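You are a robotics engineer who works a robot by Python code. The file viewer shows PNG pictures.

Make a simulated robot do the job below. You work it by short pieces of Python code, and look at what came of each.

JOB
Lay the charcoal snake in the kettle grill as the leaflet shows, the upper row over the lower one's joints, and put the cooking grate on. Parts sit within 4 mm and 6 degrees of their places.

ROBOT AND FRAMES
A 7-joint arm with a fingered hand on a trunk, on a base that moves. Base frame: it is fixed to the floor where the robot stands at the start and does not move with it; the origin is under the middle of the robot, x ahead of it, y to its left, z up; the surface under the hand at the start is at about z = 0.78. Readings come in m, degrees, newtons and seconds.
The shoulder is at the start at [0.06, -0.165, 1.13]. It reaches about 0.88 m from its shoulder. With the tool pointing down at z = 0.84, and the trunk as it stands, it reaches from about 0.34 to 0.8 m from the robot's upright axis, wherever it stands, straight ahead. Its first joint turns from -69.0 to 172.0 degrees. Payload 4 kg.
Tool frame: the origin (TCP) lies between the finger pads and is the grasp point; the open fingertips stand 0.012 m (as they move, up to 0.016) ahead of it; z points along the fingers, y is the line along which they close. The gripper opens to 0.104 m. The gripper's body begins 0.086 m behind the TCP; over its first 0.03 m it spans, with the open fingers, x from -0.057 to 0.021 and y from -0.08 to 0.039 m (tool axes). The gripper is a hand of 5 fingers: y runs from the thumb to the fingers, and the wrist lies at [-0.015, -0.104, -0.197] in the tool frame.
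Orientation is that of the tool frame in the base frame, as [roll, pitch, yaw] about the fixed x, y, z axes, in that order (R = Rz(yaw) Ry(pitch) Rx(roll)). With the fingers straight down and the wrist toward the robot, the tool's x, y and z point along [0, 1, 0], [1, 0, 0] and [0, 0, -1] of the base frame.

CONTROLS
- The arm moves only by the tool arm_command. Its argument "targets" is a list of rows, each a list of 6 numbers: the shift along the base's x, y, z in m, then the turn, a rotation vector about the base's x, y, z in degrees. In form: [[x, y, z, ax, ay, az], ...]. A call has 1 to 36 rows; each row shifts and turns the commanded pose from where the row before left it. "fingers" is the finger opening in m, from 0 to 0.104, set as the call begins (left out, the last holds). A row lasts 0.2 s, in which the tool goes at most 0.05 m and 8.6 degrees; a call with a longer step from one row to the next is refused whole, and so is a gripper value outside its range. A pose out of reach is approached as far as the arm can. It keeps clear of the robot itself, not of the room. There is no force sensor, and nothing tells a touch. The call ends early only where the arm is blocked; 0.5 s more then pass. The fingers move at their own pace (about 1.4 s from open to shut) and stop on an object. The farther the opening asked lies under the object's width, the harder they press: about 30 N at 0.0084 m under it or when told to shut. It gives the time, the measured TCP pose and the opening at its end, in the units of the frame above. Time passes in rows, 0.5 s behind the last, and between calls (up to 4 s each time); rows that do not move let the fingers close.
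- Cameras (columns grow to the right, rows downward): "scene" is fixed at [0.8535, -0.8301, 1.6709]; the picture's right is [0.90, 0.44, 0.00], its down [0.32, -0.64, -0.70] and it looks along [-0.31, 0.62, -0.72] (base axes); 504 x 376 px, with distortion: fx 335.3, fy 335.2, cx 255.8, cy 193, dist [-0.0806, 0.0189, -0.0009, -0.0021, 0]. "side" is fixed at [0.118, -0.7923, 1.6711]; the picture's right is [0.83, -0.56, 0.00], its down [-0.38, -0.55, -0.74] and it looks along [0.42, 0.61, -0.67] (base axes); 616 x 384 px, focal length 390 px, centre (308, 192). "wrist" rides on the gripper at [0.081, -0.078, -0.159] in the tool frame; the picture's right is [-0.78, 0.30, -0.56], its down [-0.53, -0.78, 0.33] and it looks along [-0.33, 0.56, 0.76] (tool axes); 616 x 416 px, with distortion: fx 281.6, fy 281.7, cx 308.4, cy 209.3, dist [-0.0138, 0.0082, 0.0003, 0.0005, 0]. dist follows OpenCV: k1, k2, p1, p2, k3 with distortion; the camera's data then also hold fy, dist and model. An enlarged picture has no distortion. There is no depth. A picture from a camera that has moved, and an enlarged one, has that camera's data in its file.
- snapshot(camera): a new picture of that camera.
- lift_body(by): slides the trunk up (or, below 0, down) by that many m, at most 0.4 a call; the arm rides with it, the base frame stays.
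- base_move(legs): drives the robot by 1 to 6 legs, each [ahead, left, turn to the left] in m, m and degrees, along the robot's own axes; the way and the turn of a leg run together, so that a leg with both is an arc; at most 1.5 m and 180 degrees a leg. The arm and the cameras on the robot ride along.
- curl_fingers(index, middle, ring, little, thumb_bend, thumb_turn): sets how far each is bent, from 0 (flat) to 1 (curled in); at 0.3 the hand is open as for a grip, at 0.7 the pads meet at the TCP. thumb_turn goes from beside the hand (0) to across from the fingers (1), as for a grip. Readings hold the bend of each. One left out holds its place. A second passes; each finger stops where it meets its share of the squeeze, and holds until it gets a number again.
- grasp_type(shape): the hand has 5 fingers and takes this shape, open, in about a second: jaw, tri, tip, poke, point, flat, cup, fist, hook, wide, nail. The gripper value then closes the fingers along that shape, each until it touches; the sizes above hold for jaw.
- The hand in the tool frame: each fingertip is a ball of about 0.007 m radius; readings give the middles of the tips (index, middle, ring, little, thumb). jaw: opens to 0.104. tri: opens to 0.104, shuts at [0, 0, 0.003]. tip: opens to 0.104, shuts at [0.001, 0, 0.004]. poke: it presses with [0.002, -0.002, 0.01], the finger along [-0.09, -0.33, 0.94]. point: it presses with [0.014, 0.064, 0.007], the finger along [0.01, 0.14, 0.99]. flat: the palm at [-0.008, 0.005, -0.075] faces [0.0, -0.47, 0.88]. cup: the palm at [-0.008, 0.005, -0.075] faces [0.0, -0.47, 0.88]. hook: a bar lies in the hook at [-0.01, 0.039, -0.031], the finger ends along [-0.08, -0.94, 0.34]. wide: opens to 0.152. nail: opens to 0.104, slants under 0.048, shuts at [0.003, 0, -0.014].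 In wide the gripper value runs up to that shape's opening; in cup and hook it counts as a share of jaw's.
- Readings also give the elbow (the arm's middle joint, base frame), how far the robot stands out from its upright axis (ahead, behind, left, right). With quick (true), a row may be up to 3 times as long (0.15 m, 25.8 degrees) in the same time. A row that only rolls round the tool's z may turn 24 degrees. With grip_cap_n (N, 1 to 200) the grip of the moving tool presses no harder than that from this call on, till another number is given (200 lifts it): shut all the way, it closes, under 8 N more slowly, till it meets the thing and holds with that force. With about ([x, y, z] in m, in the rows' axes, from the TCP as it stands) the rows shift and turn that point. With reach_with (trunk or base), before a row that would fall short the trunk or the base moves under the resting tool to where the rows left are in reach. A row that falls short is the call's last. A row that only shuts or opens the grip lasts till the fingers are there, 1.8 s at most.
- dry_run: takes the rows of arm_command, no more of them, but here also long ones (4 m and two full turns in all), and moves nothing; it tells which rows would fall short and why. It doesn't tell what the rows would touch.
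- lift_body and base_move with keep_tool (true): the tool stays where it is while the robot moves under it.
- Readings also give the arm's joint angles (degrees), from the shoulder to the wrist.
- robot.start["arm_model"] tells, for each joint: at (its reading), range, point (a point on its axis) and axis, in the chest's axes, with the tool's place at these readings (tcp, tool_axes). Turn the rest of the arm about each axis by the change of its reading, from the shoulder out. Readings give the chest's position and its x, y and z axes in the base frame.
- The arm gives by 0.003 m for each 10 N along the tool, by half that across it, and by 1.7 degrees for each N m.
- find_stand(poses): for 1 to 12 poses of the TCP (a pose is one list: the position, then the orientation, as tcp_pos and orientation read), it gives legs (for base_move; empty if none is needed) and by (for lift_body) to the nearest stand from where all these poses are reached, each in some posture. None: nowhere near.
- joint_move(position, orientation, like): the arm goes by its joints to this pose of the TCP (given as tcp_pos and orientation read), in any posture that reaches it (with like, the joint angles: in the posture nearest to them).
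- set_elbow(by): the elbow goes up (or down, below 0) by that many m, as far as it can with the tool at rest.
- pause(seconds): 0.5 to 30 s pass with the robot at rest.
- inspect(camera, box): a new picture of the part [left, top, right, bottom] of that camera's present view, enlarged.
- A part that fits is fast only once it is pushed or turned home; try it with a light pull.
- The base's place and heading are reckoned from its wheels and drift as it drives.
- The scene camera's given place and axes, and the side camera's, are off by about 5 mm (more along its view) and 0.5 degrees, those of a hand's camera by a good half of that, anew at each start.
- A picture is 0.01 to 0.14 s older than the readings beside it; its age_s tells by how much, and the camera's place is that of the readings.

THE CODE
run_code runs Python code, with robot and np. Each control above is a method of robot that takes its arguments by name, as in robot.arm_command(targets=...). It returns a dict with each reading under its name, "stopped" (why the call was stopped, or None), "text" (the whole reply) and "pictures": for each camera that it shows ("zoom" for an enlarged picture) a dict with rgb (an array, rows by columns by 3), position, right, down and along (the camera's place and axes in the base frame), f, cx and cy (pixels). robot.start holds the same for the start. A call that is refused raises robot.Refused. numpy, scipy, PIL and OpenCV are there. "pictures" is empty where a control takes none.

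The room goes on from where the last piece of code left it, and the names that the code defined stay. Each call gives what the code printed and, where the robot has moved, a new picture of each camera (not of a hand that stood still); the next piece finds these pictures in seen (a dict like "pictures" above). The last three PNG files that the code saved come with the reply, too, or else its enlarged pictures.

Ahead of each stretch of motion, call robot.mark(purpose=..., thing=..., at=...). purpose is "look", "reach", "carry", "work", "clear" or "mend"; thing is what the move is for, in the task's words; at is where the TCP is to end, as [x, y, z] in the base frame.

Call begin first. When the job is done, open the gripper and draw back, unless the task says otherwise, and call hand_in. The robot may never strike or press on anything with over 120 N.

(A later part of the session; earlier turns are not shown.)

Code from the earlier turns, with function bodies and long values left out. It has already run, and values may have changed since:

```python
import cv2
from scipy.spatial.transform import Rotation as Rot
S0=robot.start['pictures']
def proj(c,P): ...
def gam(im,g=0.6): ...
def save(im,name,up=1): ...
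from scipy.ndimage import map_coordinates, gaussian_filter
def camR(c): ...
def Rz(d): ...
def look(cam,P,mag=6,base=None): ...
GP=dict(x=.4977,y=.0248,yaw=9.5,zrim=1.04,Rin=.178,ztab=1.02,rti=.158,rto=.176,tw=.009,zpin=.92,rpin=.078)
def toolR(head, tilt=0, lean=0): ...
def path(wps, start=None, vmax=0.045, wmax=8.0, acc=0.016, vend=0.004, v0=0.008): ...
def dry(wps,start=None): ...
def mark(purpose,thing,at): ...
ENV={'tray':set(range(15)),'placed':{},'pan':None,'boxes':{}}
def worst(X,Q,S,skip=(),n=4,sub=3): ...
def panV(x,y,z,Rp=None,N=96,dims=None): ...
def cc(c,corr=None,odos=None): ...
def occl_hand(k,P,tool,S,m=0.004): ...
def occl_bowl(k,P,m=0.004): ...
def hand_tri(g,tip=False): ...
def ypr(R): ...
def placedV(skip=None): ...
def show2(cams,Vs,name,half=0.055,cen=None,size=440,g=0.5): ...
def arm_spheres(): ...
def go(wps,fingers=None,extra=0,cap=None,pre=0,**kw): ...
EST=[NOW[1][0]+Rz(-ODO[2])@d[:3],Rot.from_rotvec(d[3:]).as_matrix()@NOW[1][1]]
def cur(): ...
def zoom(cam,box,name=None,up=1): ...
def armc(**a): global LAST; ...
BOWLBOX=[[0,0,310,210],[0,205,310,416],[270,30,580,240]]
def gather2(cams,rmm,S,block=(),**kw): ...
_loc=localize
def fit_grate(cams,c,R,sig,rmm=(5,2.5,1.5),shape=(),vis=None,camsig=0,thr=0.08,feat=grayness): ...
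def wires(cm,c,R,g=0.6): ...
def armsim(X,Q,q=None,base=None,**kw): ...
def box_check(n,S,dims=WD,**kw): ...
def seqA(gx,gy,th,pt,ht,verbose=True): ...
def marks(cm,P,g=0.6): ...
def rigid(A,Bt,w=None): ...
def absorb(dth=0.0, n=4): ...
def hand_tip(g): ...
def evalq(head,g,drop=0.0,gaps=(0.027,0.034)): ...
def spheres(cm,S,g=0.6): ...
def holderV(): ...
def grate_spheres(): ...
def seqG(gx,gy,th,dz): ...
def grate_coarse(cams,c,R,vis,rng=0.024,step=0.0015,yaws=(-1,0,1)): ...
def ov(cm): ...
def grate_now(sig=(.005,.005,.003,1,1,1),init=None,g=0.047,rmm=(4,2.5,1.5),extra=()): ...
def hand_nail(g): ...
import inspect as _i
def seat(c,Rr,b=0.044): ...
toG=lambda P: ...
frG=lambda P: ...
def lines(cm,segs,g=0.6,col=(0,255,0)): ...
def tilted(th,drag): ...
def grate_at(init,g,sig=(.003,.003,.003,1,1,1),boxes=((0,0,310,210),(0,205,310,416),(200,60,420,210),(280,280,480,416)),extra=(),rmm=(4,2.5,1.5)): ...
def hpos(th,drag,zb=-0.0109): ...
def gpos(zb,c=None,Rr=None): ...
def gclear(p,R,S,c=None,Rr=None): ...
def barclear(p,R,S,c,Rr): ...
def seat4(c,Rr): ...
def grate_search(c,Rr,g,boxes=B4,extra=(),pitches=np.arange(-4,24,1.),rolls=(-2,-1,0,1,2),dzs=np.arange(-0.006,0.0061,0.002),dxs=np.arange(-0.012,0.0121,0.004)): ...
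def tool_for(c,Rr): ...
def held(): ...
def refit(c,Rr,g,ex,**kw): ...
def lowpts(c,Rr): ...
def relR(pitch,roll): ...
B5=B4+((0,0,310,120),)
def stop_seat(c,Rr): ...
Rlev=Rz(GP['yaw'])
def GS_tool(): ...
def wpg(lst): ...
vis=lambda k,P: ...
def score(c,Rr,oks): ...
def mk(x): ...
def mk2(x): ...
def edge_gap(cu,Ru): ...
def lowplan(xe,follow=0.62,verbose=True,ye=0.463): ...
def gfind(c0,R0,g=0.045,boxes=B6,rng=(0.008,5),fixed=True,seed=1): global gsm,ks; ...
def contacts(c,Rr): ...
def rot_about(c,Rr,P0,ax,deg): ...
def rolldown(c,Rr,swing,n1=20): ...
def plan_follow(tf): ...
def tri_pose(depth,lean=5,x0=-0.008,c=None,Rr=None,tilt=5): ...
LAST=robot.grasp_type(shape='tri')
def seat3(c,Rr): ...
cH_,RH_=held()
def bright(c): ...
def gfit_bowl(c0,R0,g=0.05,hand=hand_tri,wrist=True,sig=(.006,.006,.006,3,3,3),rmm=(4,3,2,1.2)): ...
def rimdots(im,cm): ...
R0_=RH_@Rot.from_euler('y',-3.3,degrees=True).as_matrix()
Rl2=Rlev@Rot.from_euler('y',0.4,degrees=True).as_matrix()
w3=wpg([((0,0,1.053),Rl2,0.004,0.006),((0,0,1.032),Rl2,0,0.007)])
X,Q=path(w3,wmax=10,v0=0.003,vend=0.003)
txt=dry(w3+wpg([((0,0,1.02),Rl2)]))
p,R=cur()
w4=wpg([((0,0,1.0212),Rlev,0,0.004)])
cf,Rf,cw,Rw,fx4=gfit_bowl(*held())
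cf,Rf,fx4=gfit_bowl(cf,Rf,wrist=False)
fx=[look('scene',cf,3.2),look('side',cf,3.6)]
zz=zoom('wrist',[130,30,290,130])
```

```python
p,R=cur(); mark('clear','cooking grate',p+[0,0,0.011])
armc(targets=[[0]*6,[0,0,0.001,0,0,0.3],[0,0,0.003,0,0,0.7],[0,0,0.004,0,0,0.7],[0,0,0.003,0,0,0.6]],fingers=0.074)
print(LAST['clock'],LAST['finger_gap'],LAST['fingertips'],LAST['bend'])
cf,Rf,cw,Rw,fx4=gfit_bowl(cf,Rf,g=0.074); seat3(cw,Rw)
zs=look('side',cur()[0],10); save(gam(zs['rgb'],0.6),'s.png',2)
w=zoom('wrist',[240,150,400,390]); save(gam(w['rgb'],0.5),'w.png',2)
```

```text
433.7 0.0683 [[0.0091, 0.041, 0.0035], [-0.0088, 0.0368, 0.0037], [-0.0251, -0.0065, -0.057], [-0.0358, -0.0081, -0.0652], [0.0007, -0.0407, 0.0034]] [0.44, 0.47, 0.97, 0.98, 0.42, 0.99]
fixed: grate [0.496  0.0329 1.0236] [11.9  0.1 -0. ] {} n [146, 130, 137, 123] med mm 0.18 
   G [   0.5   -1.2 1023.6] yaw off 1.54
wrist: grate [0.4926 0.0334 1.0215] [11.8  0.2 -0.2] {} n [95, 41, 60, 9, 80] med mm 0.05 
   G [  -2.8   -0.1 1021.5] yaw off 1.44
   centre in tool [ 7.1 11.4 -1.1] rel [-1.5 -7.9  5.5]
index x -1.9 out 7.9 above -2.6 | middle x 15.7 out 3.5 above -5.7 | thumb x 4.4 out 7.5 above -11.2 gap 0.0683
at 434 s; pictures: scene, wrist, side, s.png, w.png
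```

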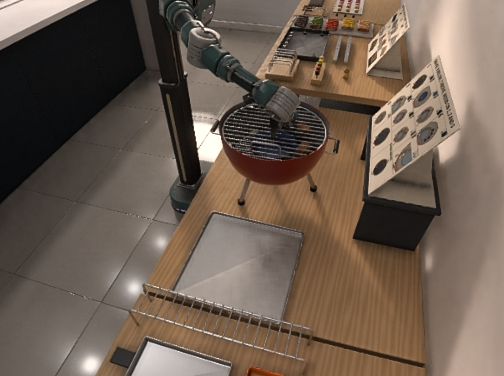

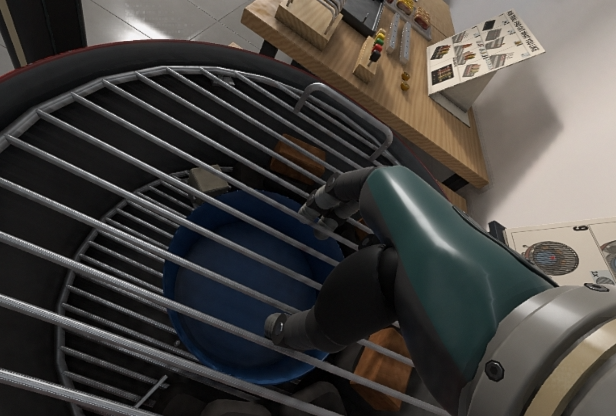

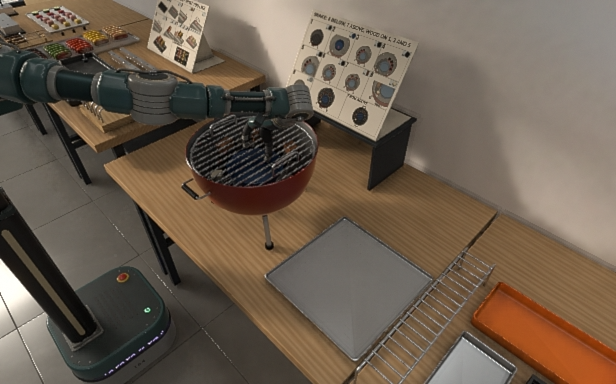

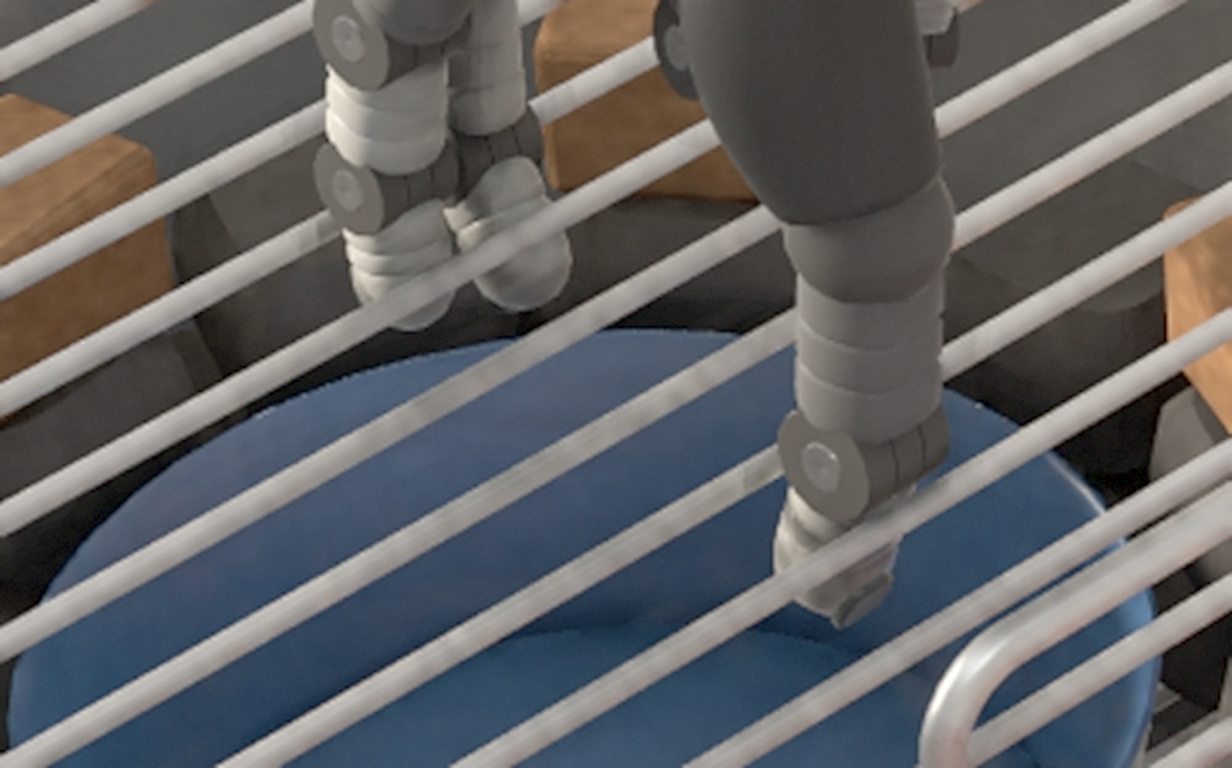

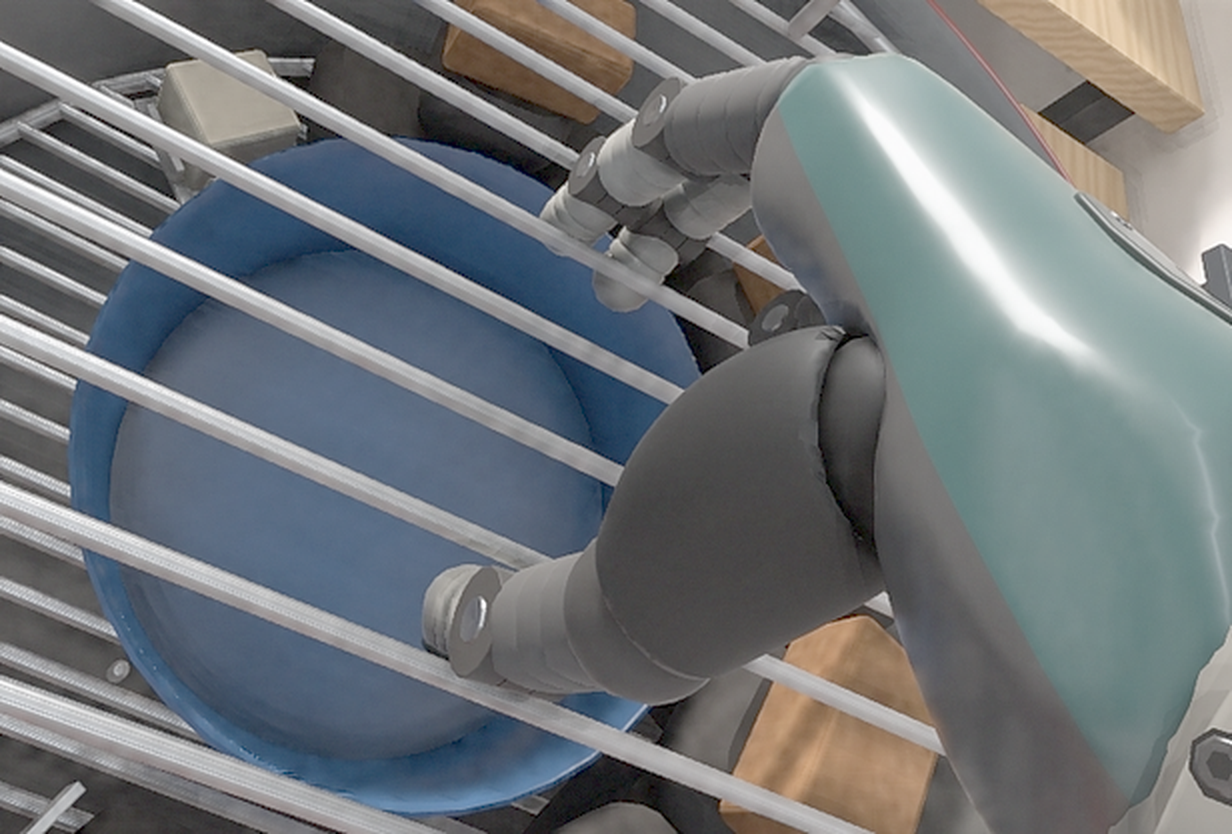

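```python
p,R=cur(); mark('clear','cooking grate',p+[0,0,0.026])
armc(targets=[[0,0,0.002,0,0,0],[0,0,0.003,0,0,0],[0,0,0.003,0,0,0],[0,0,0.004,0,0,0],[0,0,0.005,0,0,0],[0,0,0.005,0,0,0],[0,0,0.004,0,0,0]])
print(LAST['clock'],LAST['finger_gap'],LAST['fingertips'],LAST['bend'])
cf,Rf,cw,Rw,fx4=gfit_bowl(cf,Rf,g=0.074); seat3(cw,Rw)
zs=look('side',cf,3.6); save(gam(zs['rgb'],0.7),'s.png',2)
```

```text
435.7 0.0753 [[0.0097, 0.0434, 0.0046], [-0.0096, 0.0434, 0.0036], [-0.0247, -0.0073, -0.0556], [-0.0372, -0.0089, -0.0626], [0.0009, -0.0443, 0.0027]] [0.42, 0.42, 0.95, 0.96, 0.4, 0.99]
fixed: grate [0.4957 0.0309 1.0234] [12.   0.1 -0. ] {} n [160, 145, 154, 139] med mm 0.17 
   G [  -0.2   -3.2 1023.4] yaw off 1.64
wrist: grate [0.4932 0.0326 1.0212] [11.8  0.1 -0. ] {} n [98, 60, 51, 13, 73] med mm 0.06 
   G [  -2.4   -1.  1021.2] yaw off 1.44
   centre in tool [ 2.8  8.2 24.7] rel [-1.4 -8.   5.4]
index x -3.1 out 11.2 above 22.9 | middle x 16.1 out 10.9 above 21.2 | thumb x 3.7 out 10.4 above 15.6 gap 0.0753
at 436 s; pictures: scene, wrist, side, s.png
```

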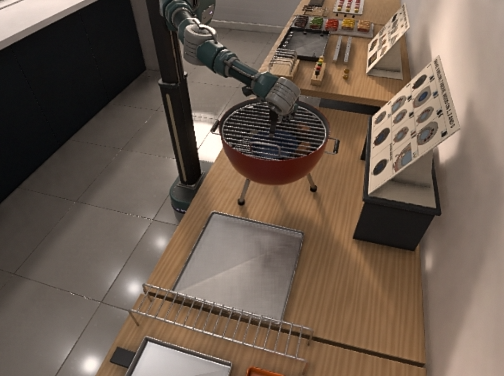

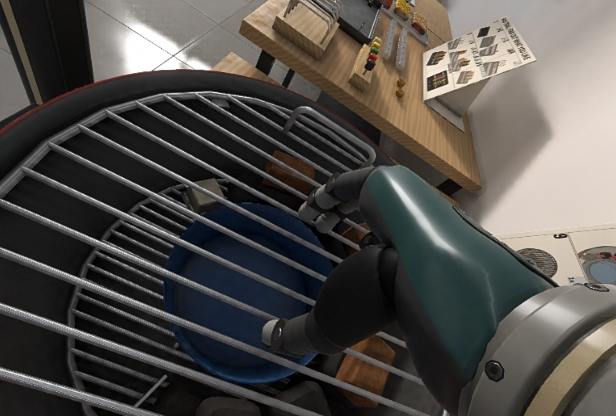

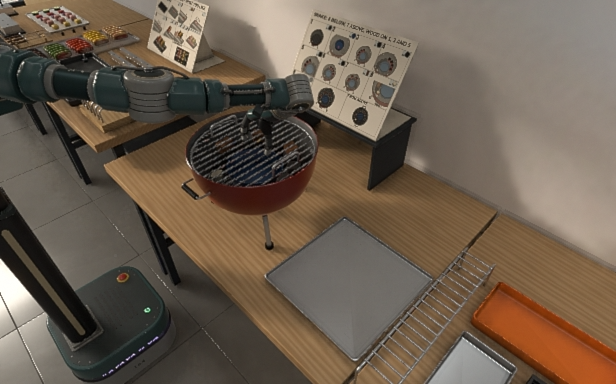

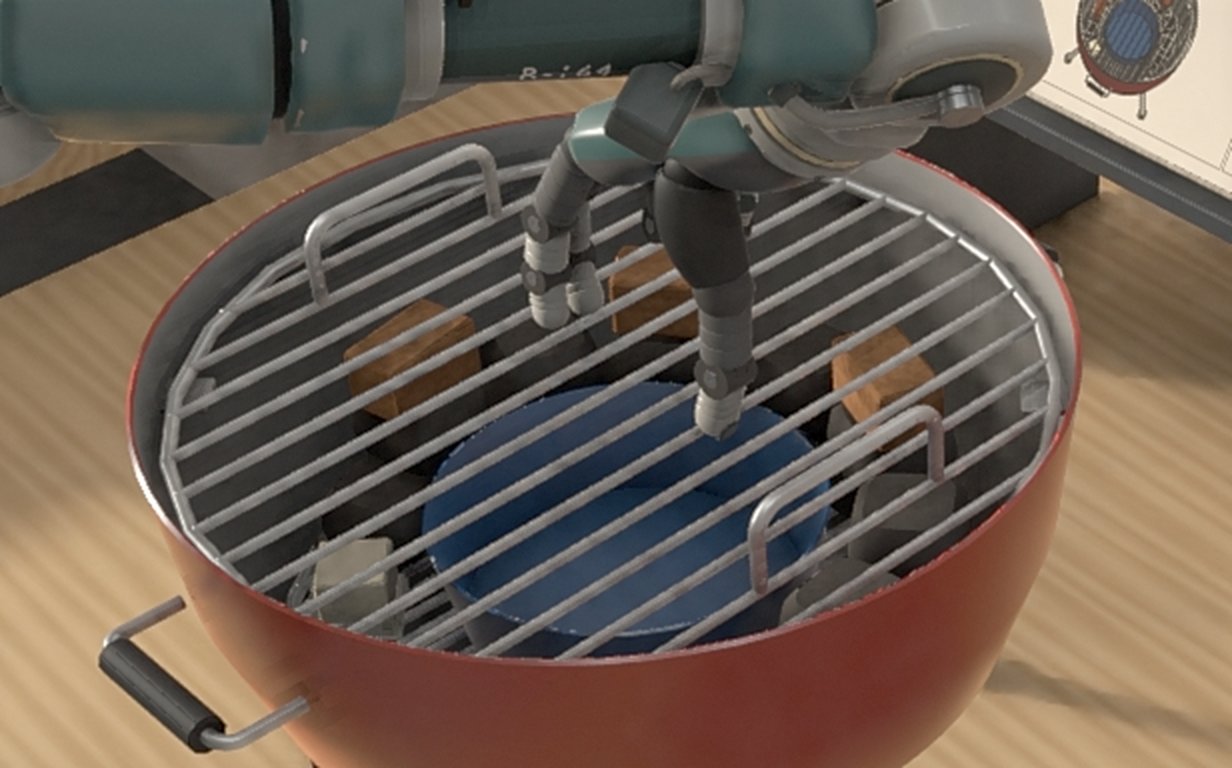

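```python
Sn=np.vstack([hand_tri(0.074),arm_spheres()]); tool=cur(); vs=lambda k,P:~occl_hand(k,P,tool,Sn,0.006)&(~occl_bowl(k,P,0.003))
c_=np.array([cf[0],cf[1],GP['ztab']+0.003]); R_=Rz(12.0)
for cs in (0,0.0007):
    cq,Rq,_=fit_grate(fx4,c_,R_,(.006,.006,.0002,.05,.05,2),rmm=(3,2,1.2),vis=vs,feat=bright,thr=0.15,camsig=cs); print((toG(cq)*1000).round(1))
# the bowl against the start pictures
ims=[]
for cam in ('scene','side'):
    now=robot.snapshot(camera=cam)['pictures'][cam]['rgb']; old=robot.start['pictures'][cam]['rgb']; uv=proj(cc(S0[cam]),frG((0,0,0.95)))[0].astype(int)
    a_=gam(old,0.7)[uv[1]-70:uv[1]+90,uv[0]-95:uv[0]+95].mean(2); b_=gam(now,0.7)[uv[1]-70:uv[1]+90,uv[0]-95:uv[0]+95].mean(2)
    ims.append(cv2.resize(np.dstack([a_,b_,b_]).astype(np.uint8),None,fx=5,fy=5,interpolation=cv2.INTER_CUBIC))
save(np.hstack(ims),'cmp.png')
zs=look('side',frG((0,0,1.03)),3.8); save(rimdots(wires(zs,frG((0,0,1.0223)),Rlev),zs),'s.png',2)
```

```text
grate [0.4956 0.031  1.0233] [11.9  0.  -0. ] {} n [160, 146, 154, 141] med mm 0.18 
[  -0.3   -3.  1023.3]
grate [0.4955 0.0324 1.0223] [11.9  0.   0.1] {} n [160, 147, 152, 143] med mm 0.09 [ 0.1 -0.3 -0.3 -0.1  0.2  0.3  0.   0.3]
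[  -0.1   -1.6 1022.3]
at 436 s; pictures: cmp.png, s.png
```

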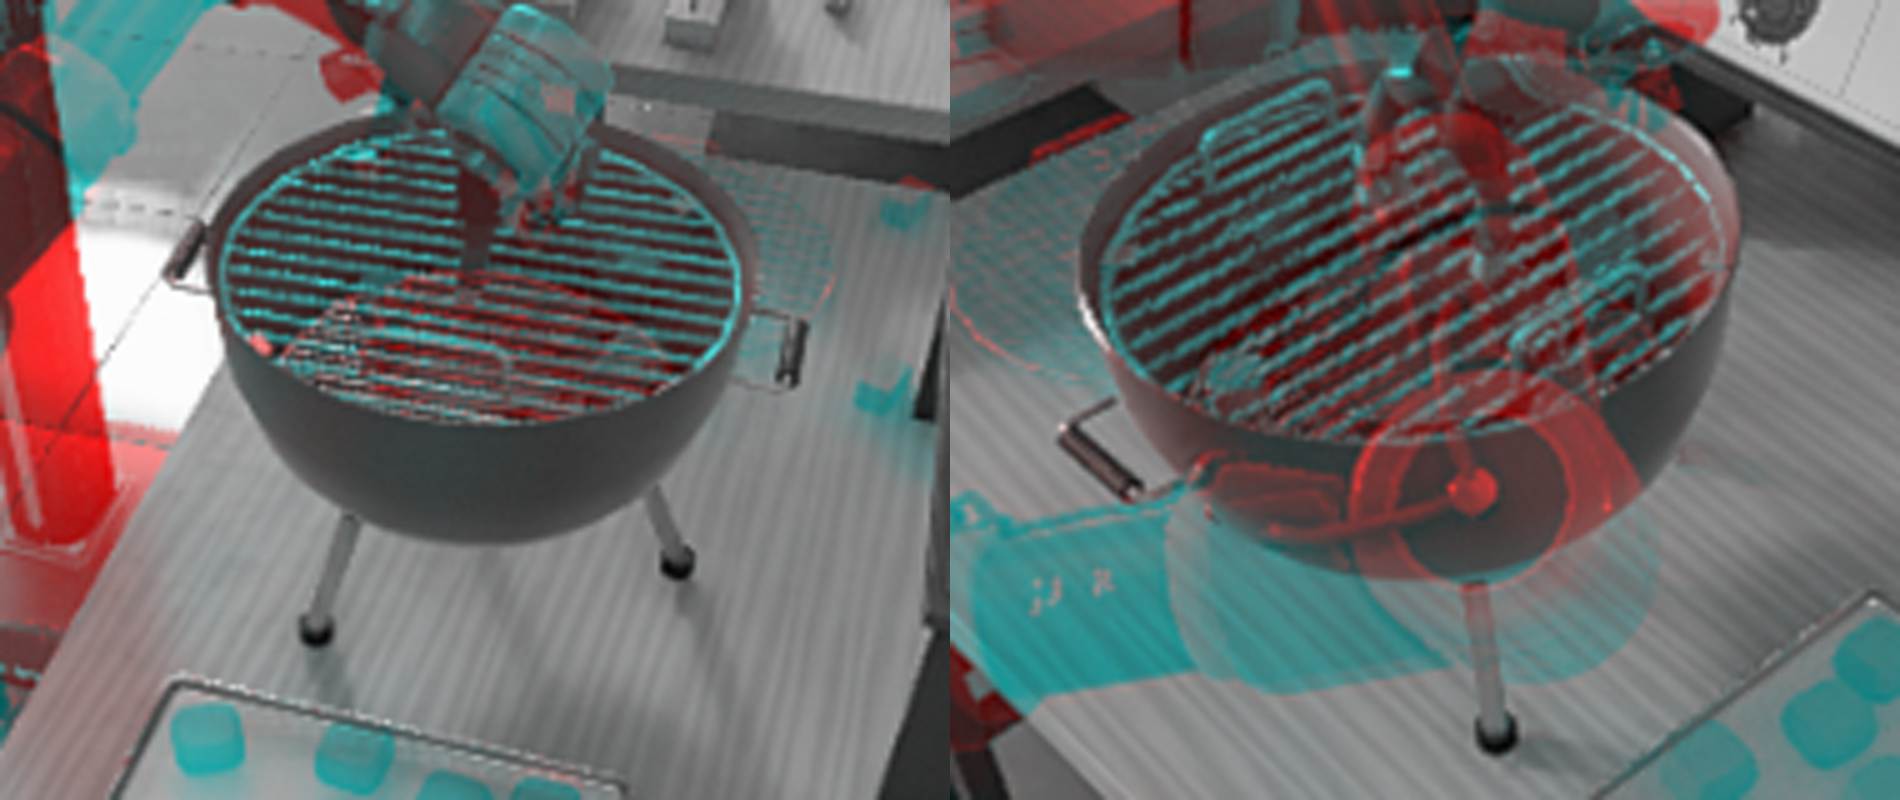

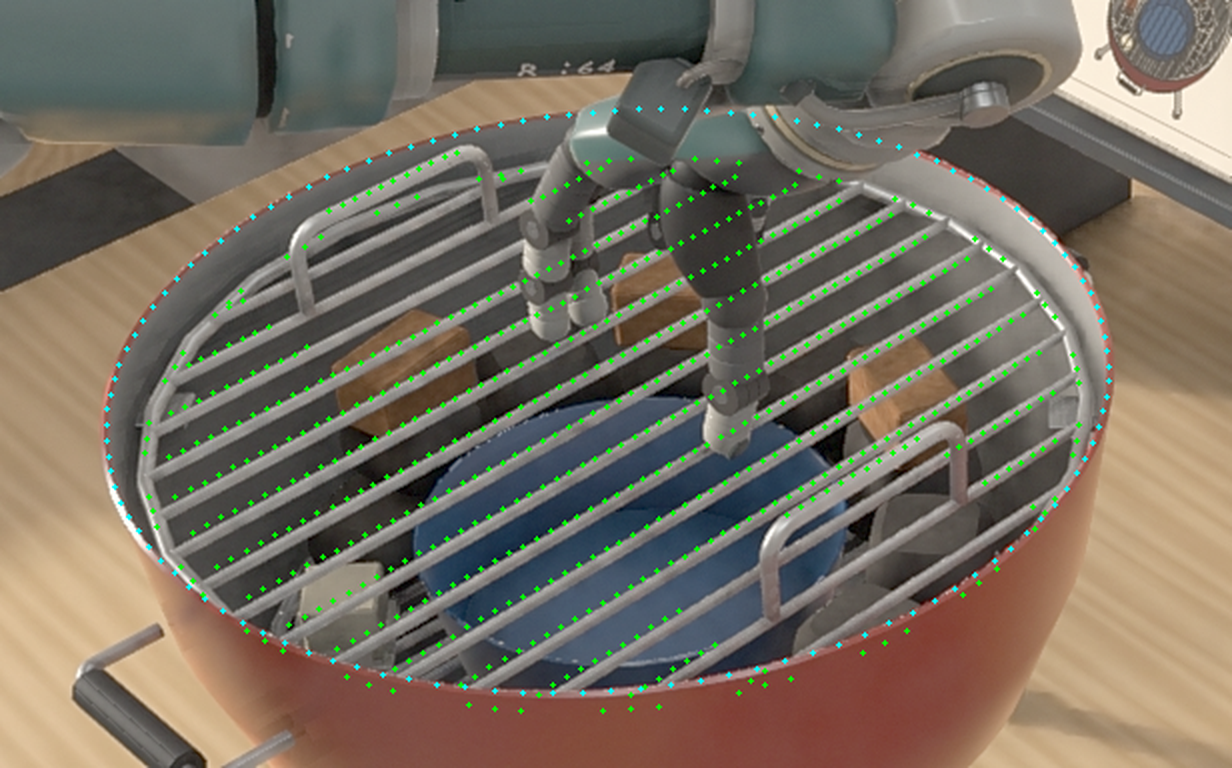

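```python
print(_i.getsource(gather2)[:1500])
keep=(EST[0].copy(),EST[1].copy())
cams=_loc(BOWLBOX,hand_tri(0.074),(),tray=False,rmm=(4,2.5,1.2,0.8))
cf2,Rf2,cw2,Rw2,_=gfit_bowl(cq,Rq,g=0.074)
zz=zoom('wrist',[0,30,420,300]); save(rimdots(wires(zz,cw2,Rw2),zz),'w.png',2)
```

```text
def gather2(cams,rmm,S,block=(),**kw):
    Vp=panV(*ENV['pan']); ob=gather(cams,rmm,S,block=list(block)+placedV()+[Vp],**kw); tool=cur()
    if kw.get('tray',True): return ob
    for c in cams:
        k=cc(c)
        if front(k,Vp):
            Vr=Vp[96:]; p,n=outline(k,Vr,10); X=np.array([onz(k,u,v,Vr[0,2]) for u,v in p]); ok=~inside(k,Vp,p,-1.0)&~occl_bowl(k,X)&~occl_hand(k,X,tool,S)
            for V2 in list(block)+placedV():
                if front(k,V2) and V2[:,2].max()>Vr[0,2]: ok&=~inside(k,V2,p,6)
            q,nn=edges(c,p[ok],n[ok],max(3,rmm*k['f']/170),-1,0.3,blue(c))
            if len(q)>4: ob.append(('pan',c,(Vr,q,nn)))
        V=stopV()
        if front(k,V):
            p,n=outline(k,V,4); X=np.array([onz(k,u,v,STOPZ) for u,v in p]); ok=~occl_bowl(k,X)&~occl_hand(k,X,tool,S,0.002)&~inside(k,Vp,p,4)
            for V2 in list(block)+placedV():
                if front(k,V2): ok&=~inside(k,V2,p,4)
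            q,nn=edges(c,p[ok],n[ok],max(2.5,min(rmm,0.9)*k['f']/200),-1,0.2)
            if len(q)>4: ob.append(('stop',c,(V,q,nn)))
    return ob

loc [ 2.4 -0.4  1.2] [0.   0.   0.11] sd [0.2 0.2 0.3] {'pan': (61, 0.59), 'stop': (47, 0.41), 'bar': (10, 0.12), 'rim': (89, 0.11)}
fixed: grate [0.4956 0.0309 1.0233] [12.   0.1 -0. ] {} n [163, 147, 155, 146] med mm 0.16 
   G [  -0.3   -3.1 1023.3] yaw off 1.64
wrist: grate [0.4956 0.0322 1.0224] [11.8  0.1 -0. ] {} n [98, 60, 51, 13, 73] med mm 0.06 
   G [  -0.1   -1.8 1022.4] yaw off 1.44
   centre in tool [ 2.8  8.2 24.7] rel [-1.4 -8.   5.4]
at 436 s; pictures: w.png
```

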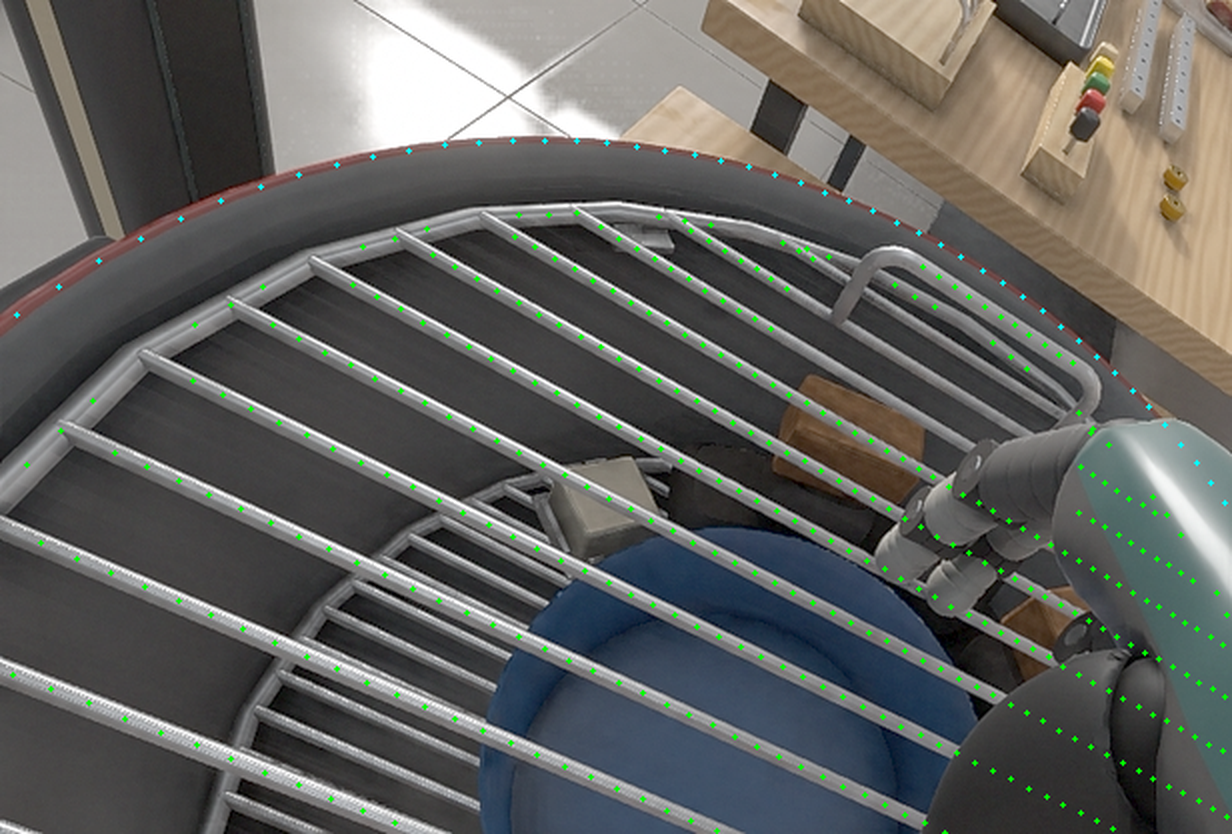

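```python
p,R=cur(); Rb_=toolR(100,10,0)
wp=[(p+[0,0,0.055],R,0.03),(frG((-0.22,0.10,1.19)),Rb_,0)]
X,Q=path(wp); print(len(X),armsim(X,Q)); print(worst(X,Q,hand_tri(0.104),skip=('grate','gh1','gh-1'),n=3),[round(gclear(X[j],Q[j].as_matrix(),hand_tri(0.104),cw2,Rw2)*1000) for j in range(len(X))]); txt=dry(wp); print(txt[:40]); assert txt.startswith('every')
mark('clear','cooking grate',wp[-1][0])
go(wp,fingers=0.104)
print(LAST['clock'],LAST['finger_gap'])
zs=look('side',frG((0,0,1.0)),3.4); save(gam(zs['rgb'],0.65),'s.png',2)
zc=look('scene',frG((0,0,1.0)),3.2); save(gam(zc['rgb'],0.65),'sc.png',2)
```

```text
11 arm clear 142 at 0, margin 9 (j6), sw 77..98 end 77, q [100.0, 110.0, -82.0, 122.0, 130.0, -88.0, -76.0]
[('U7', 60.9, np.float64(0.0)), ('W1', 64.0, np.float64(0.0)), ('pan', 64.5, np.float64(0.0))] [55, 53, 57, 75, 76, 94, 123, 133, 146, 156, 162]
every row is in reach
fingertips at the 
t 438.6 q [95.7, 109.8, -80.1, 122.9, 129.9, -85.5, -76.4] elb [-0.0322, -0.1217, 1.3102]
438.6 0.0974
at 439 s; pictures: scene, wrist, side, s.png, sc.png
```

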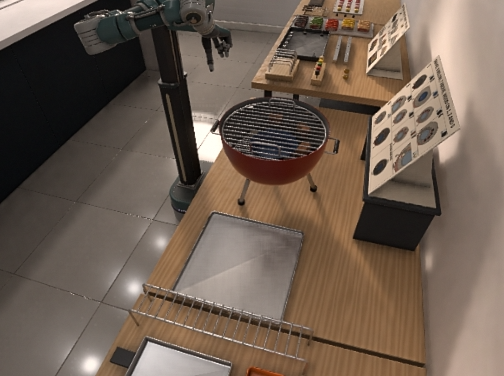

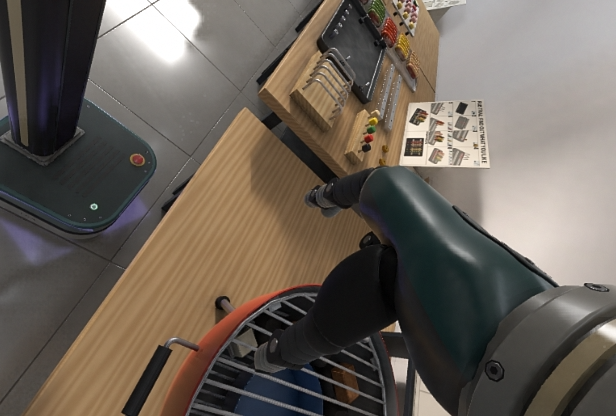

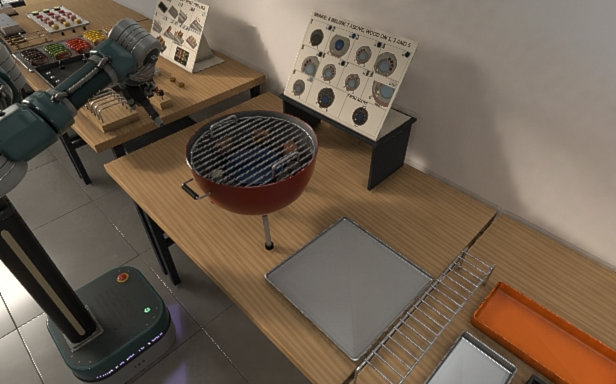

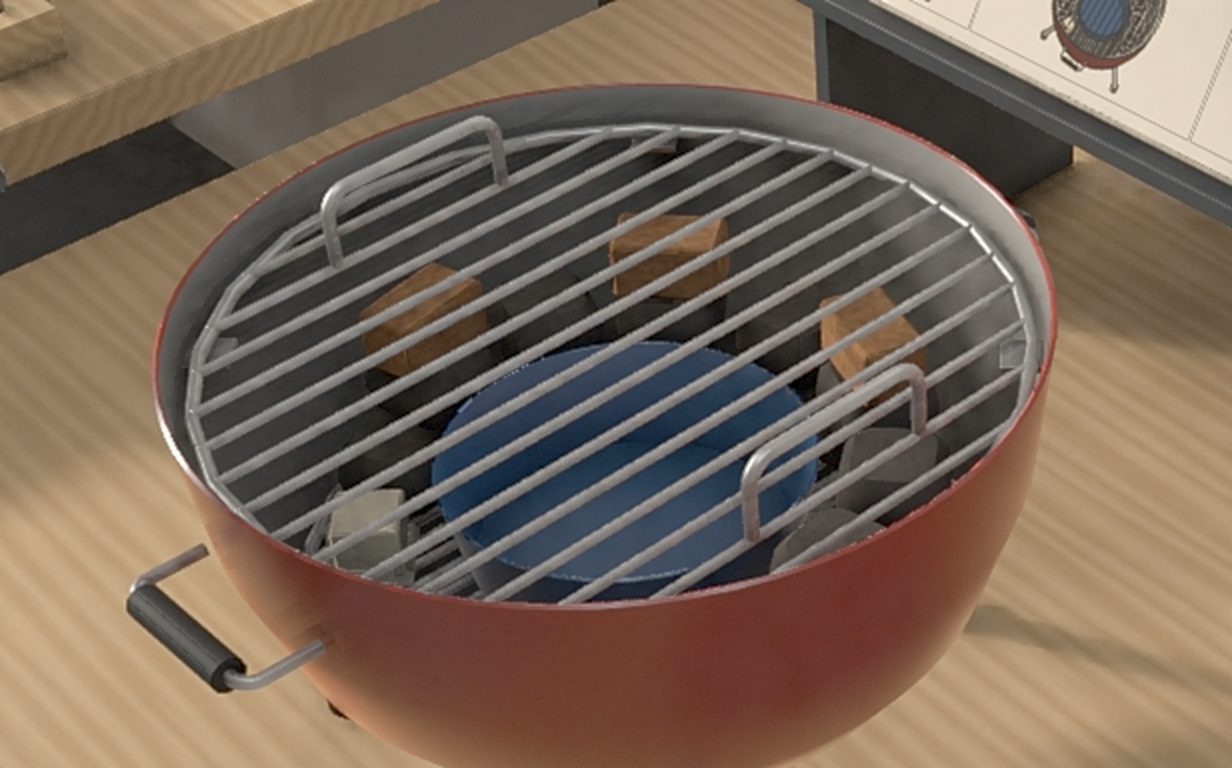

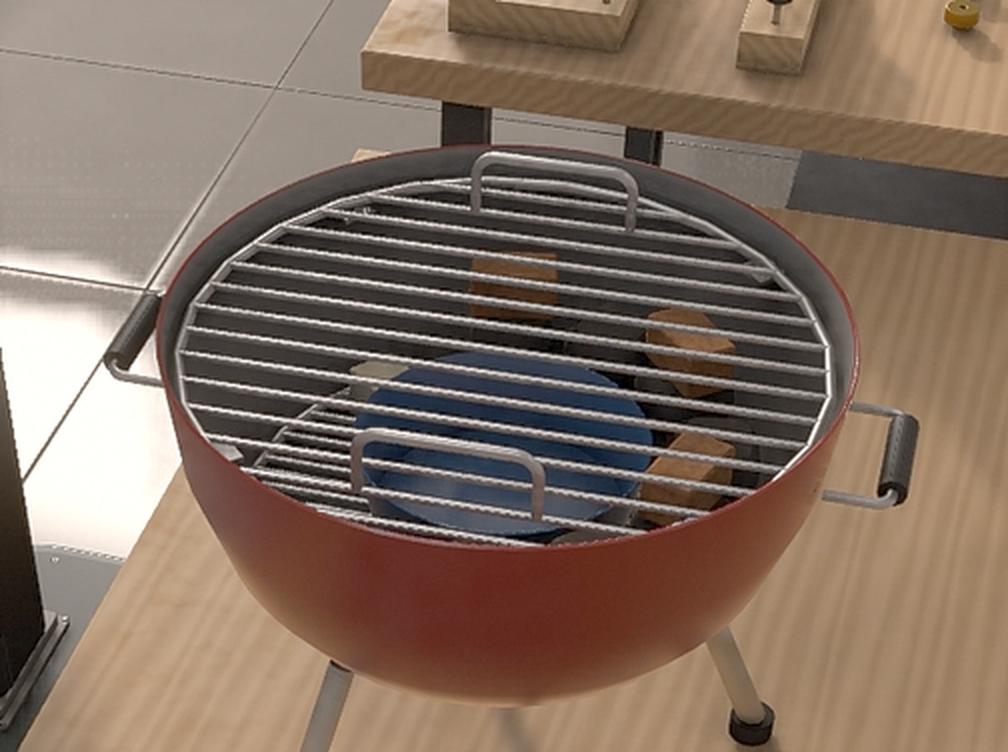

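```python
Sn=np.vstack([hand_tri(0.1),arm_spheres()]); tool=cur(); vs=lambda k,P:~occl_hand(k,P,tool,Sn,0.006)&(~occl_bowl(k,P,0.003))
fx4=[look('scene',cq+[dx,0,0],6) for dx in (-0.09,0.09)]+[look('side',cq+np.array([0.83,-0.56,0])*dx,6) for dx in (-0.09,0.09)]
cq2,Rq2,_=fit_grate(fx4,cq,Rq,(.006,.006,.0003,.5,.5,2),rmm=(3,2,1.2),vis=vs,feat=bright,thr=0.15,camsig=0.0007); print((toG(cq2)*1000).round(1),ypr(Rq2)[0]-GP['yaw'])
Vs=placedV(); print(len(Vs)); top=[V for V in Vs if V[:,2].max()>0.96]+[panV(*ENV['pan'])[96:]]
cams=[look('side',frG((0,0,0.97)),4.5),look('scene',frG((0,0,0.97)),4.2)]
show2(cams,top,'a.png',half=0.17,cen=frG((0,0,0.965)),size=950,g=0.55)
save(np.hstack([cv2.resize(gam(zoom('side',[285,75,385,137])['rgb'],0.8),(960,600),interpolation=cv2.INTER_CUBIC),cv2.resize(gam(zoom('scene',[360,95,460,170])['rgb'],0.8),(800,600),interpolation=cv2.INTER_CUBIC)]),'b.png')
ims=[]
for cam in ('scene','side'):
    now=robot.snapshot(camera=cam)['pictures'][cam]['rgb']; old=robot.start['pictures'][cam]['rgb']; a_=gam(old,0.7).mean(2)[:376]; b_=gam(now,0.7).mean(2)[:376]
    ims.append(cv2.resize(np.dstack([a_,b_,b_]).astype(np.uint8),None,fx=1.75,fy=1.75,interpolation=cv2.INTER_CUBIC))
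save(np.hstack(ims),'c.png')
```

```text
grate [0.4956 0.0329 1.0221] [12.   0.2  0.1] {} n [206, 183, 189, 188] med mm 0.08 [ 0.1 -0.2 -0.5 -0.1  0.3  0.3  0.2  0.3]
[   0.1   -1.2 1022.1] 1.6377169786476014
15
at 444 s; pictures: a.png, b.png, c.png
```

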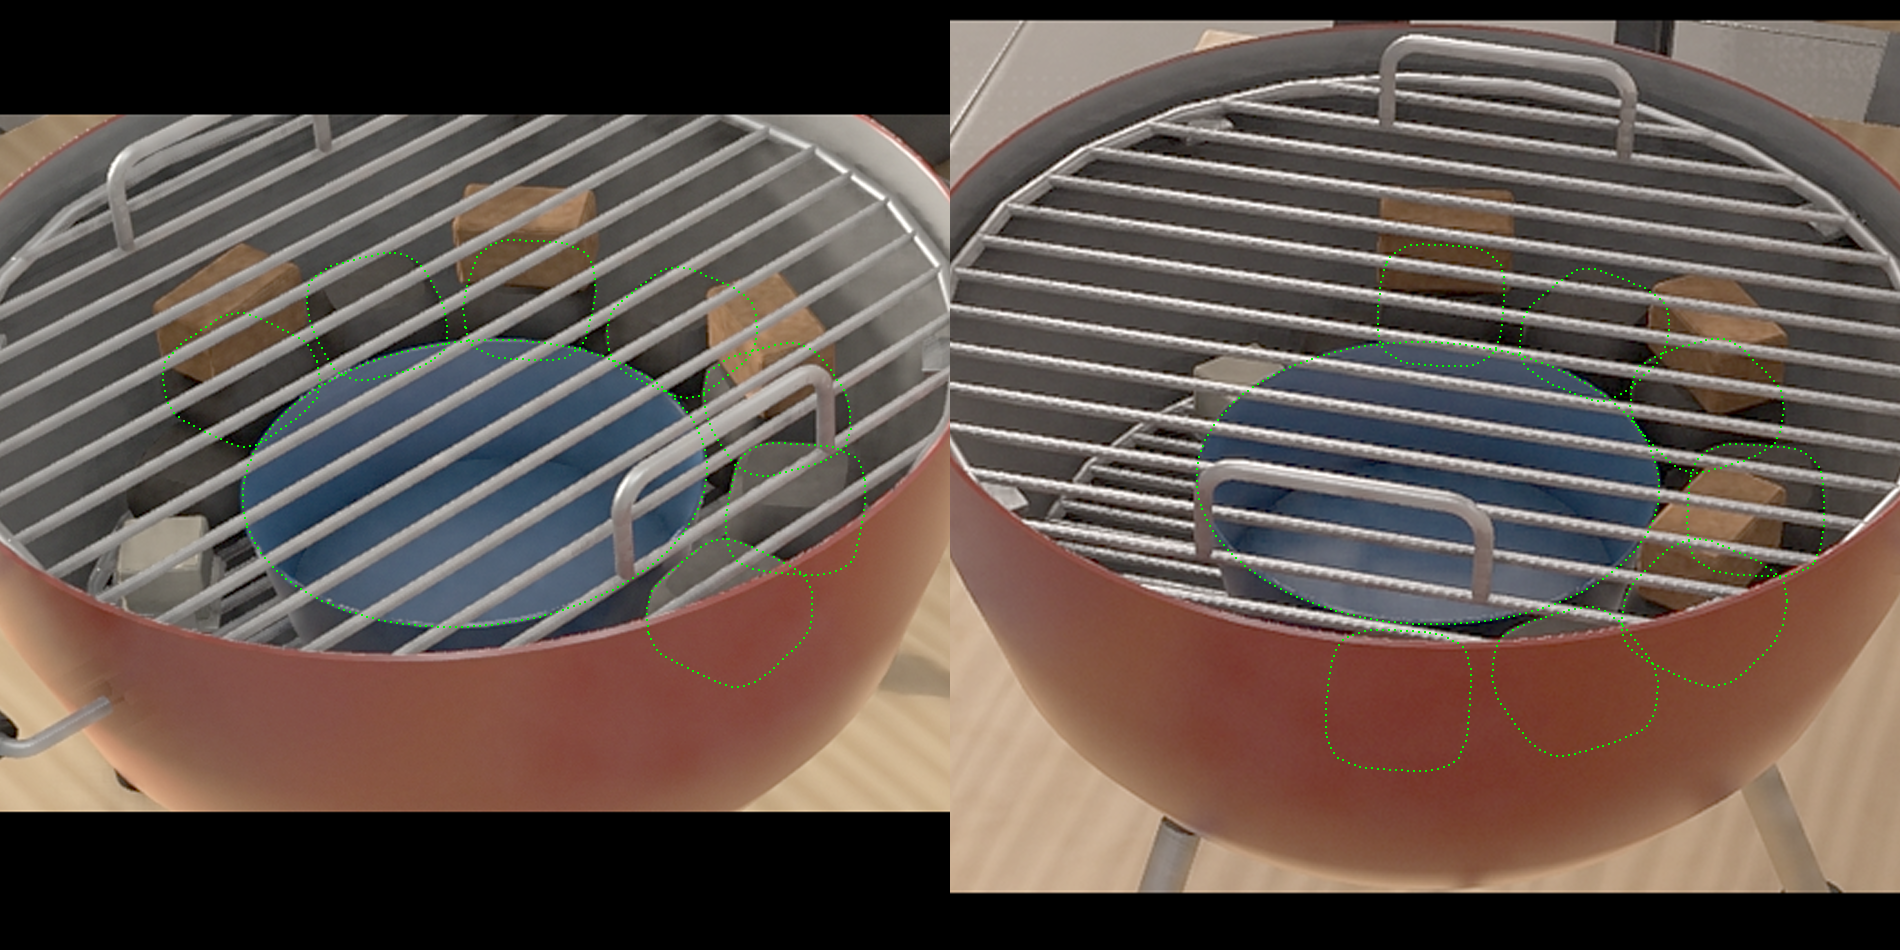

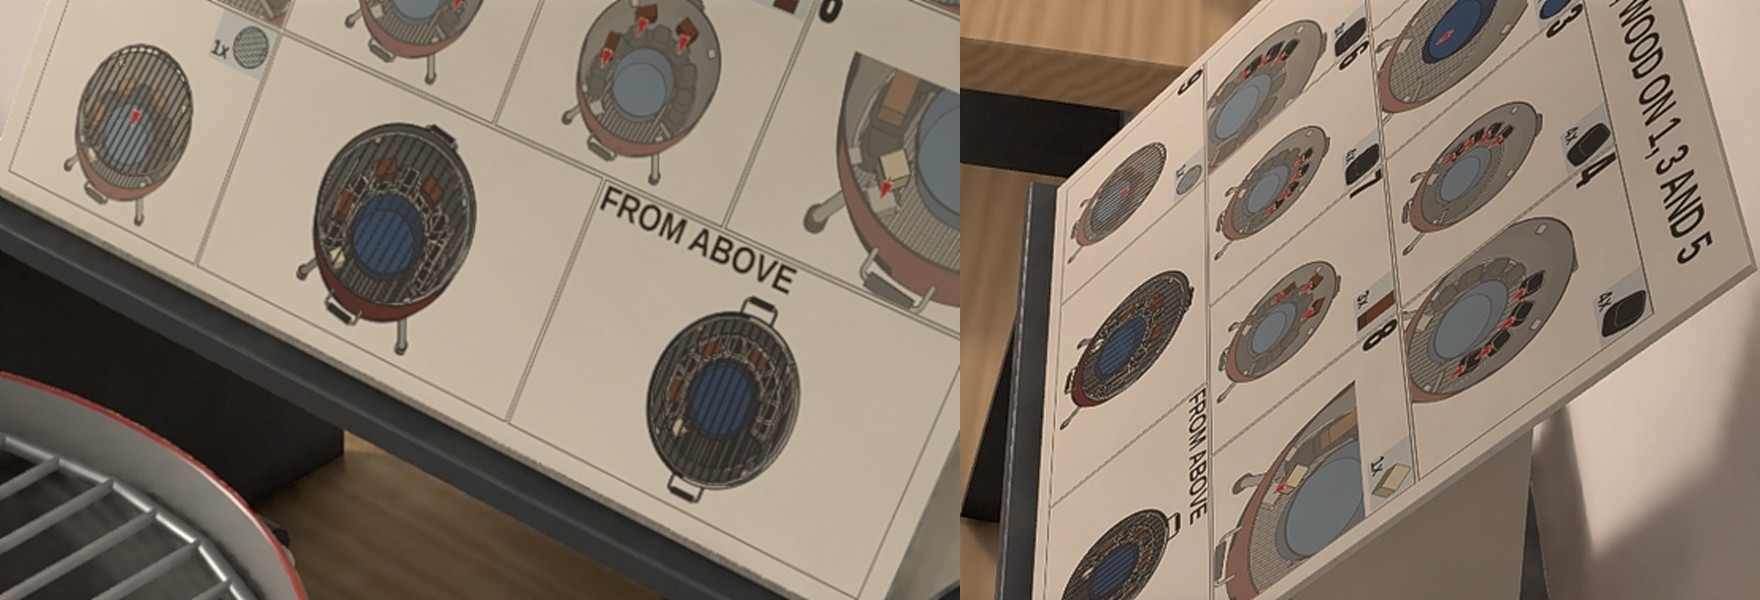

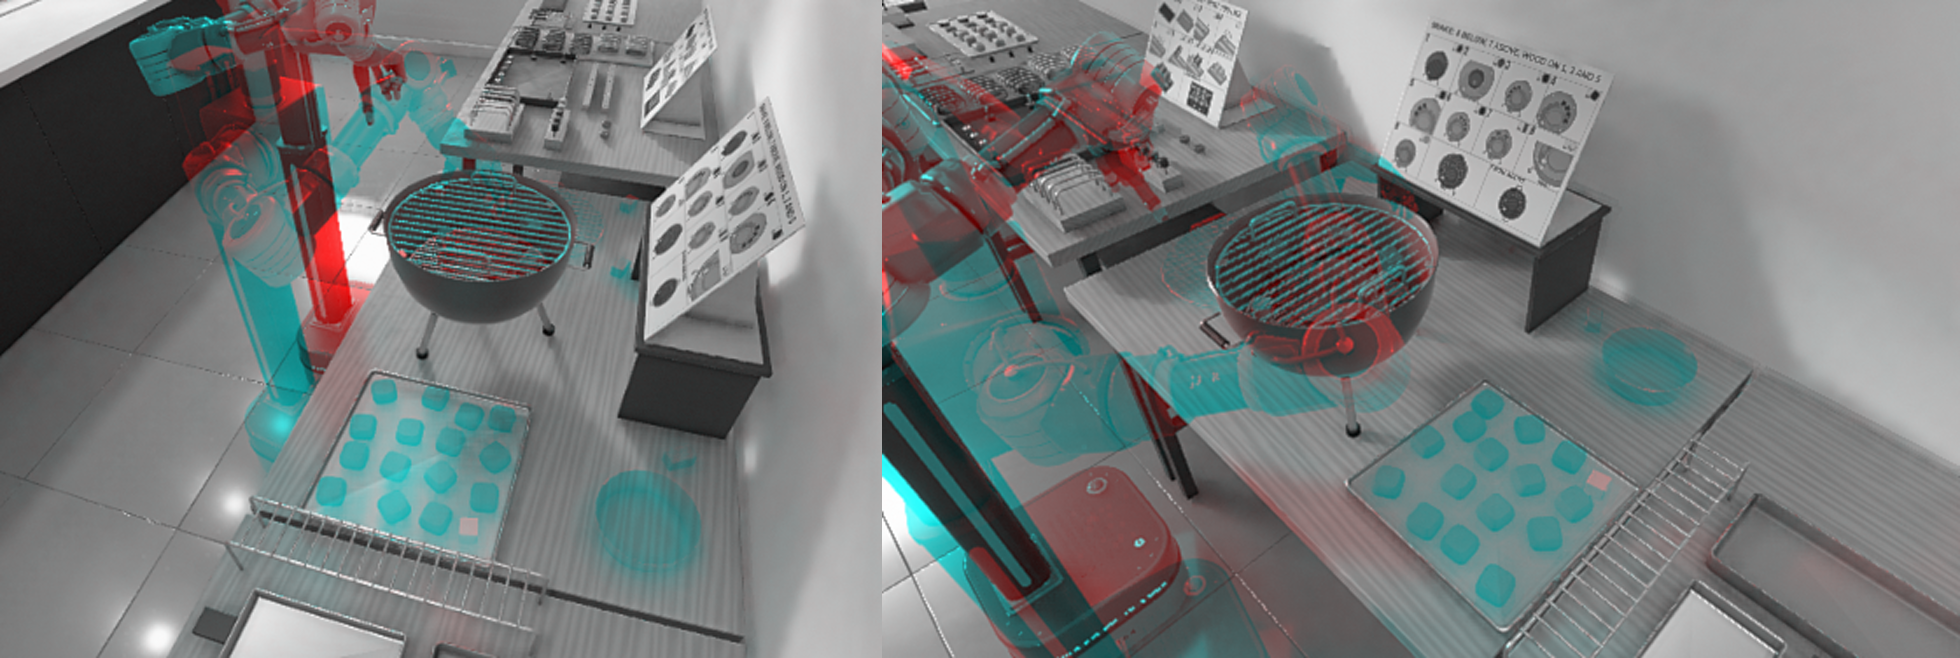

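Request:
hand_in()

```text
Handed in.
```

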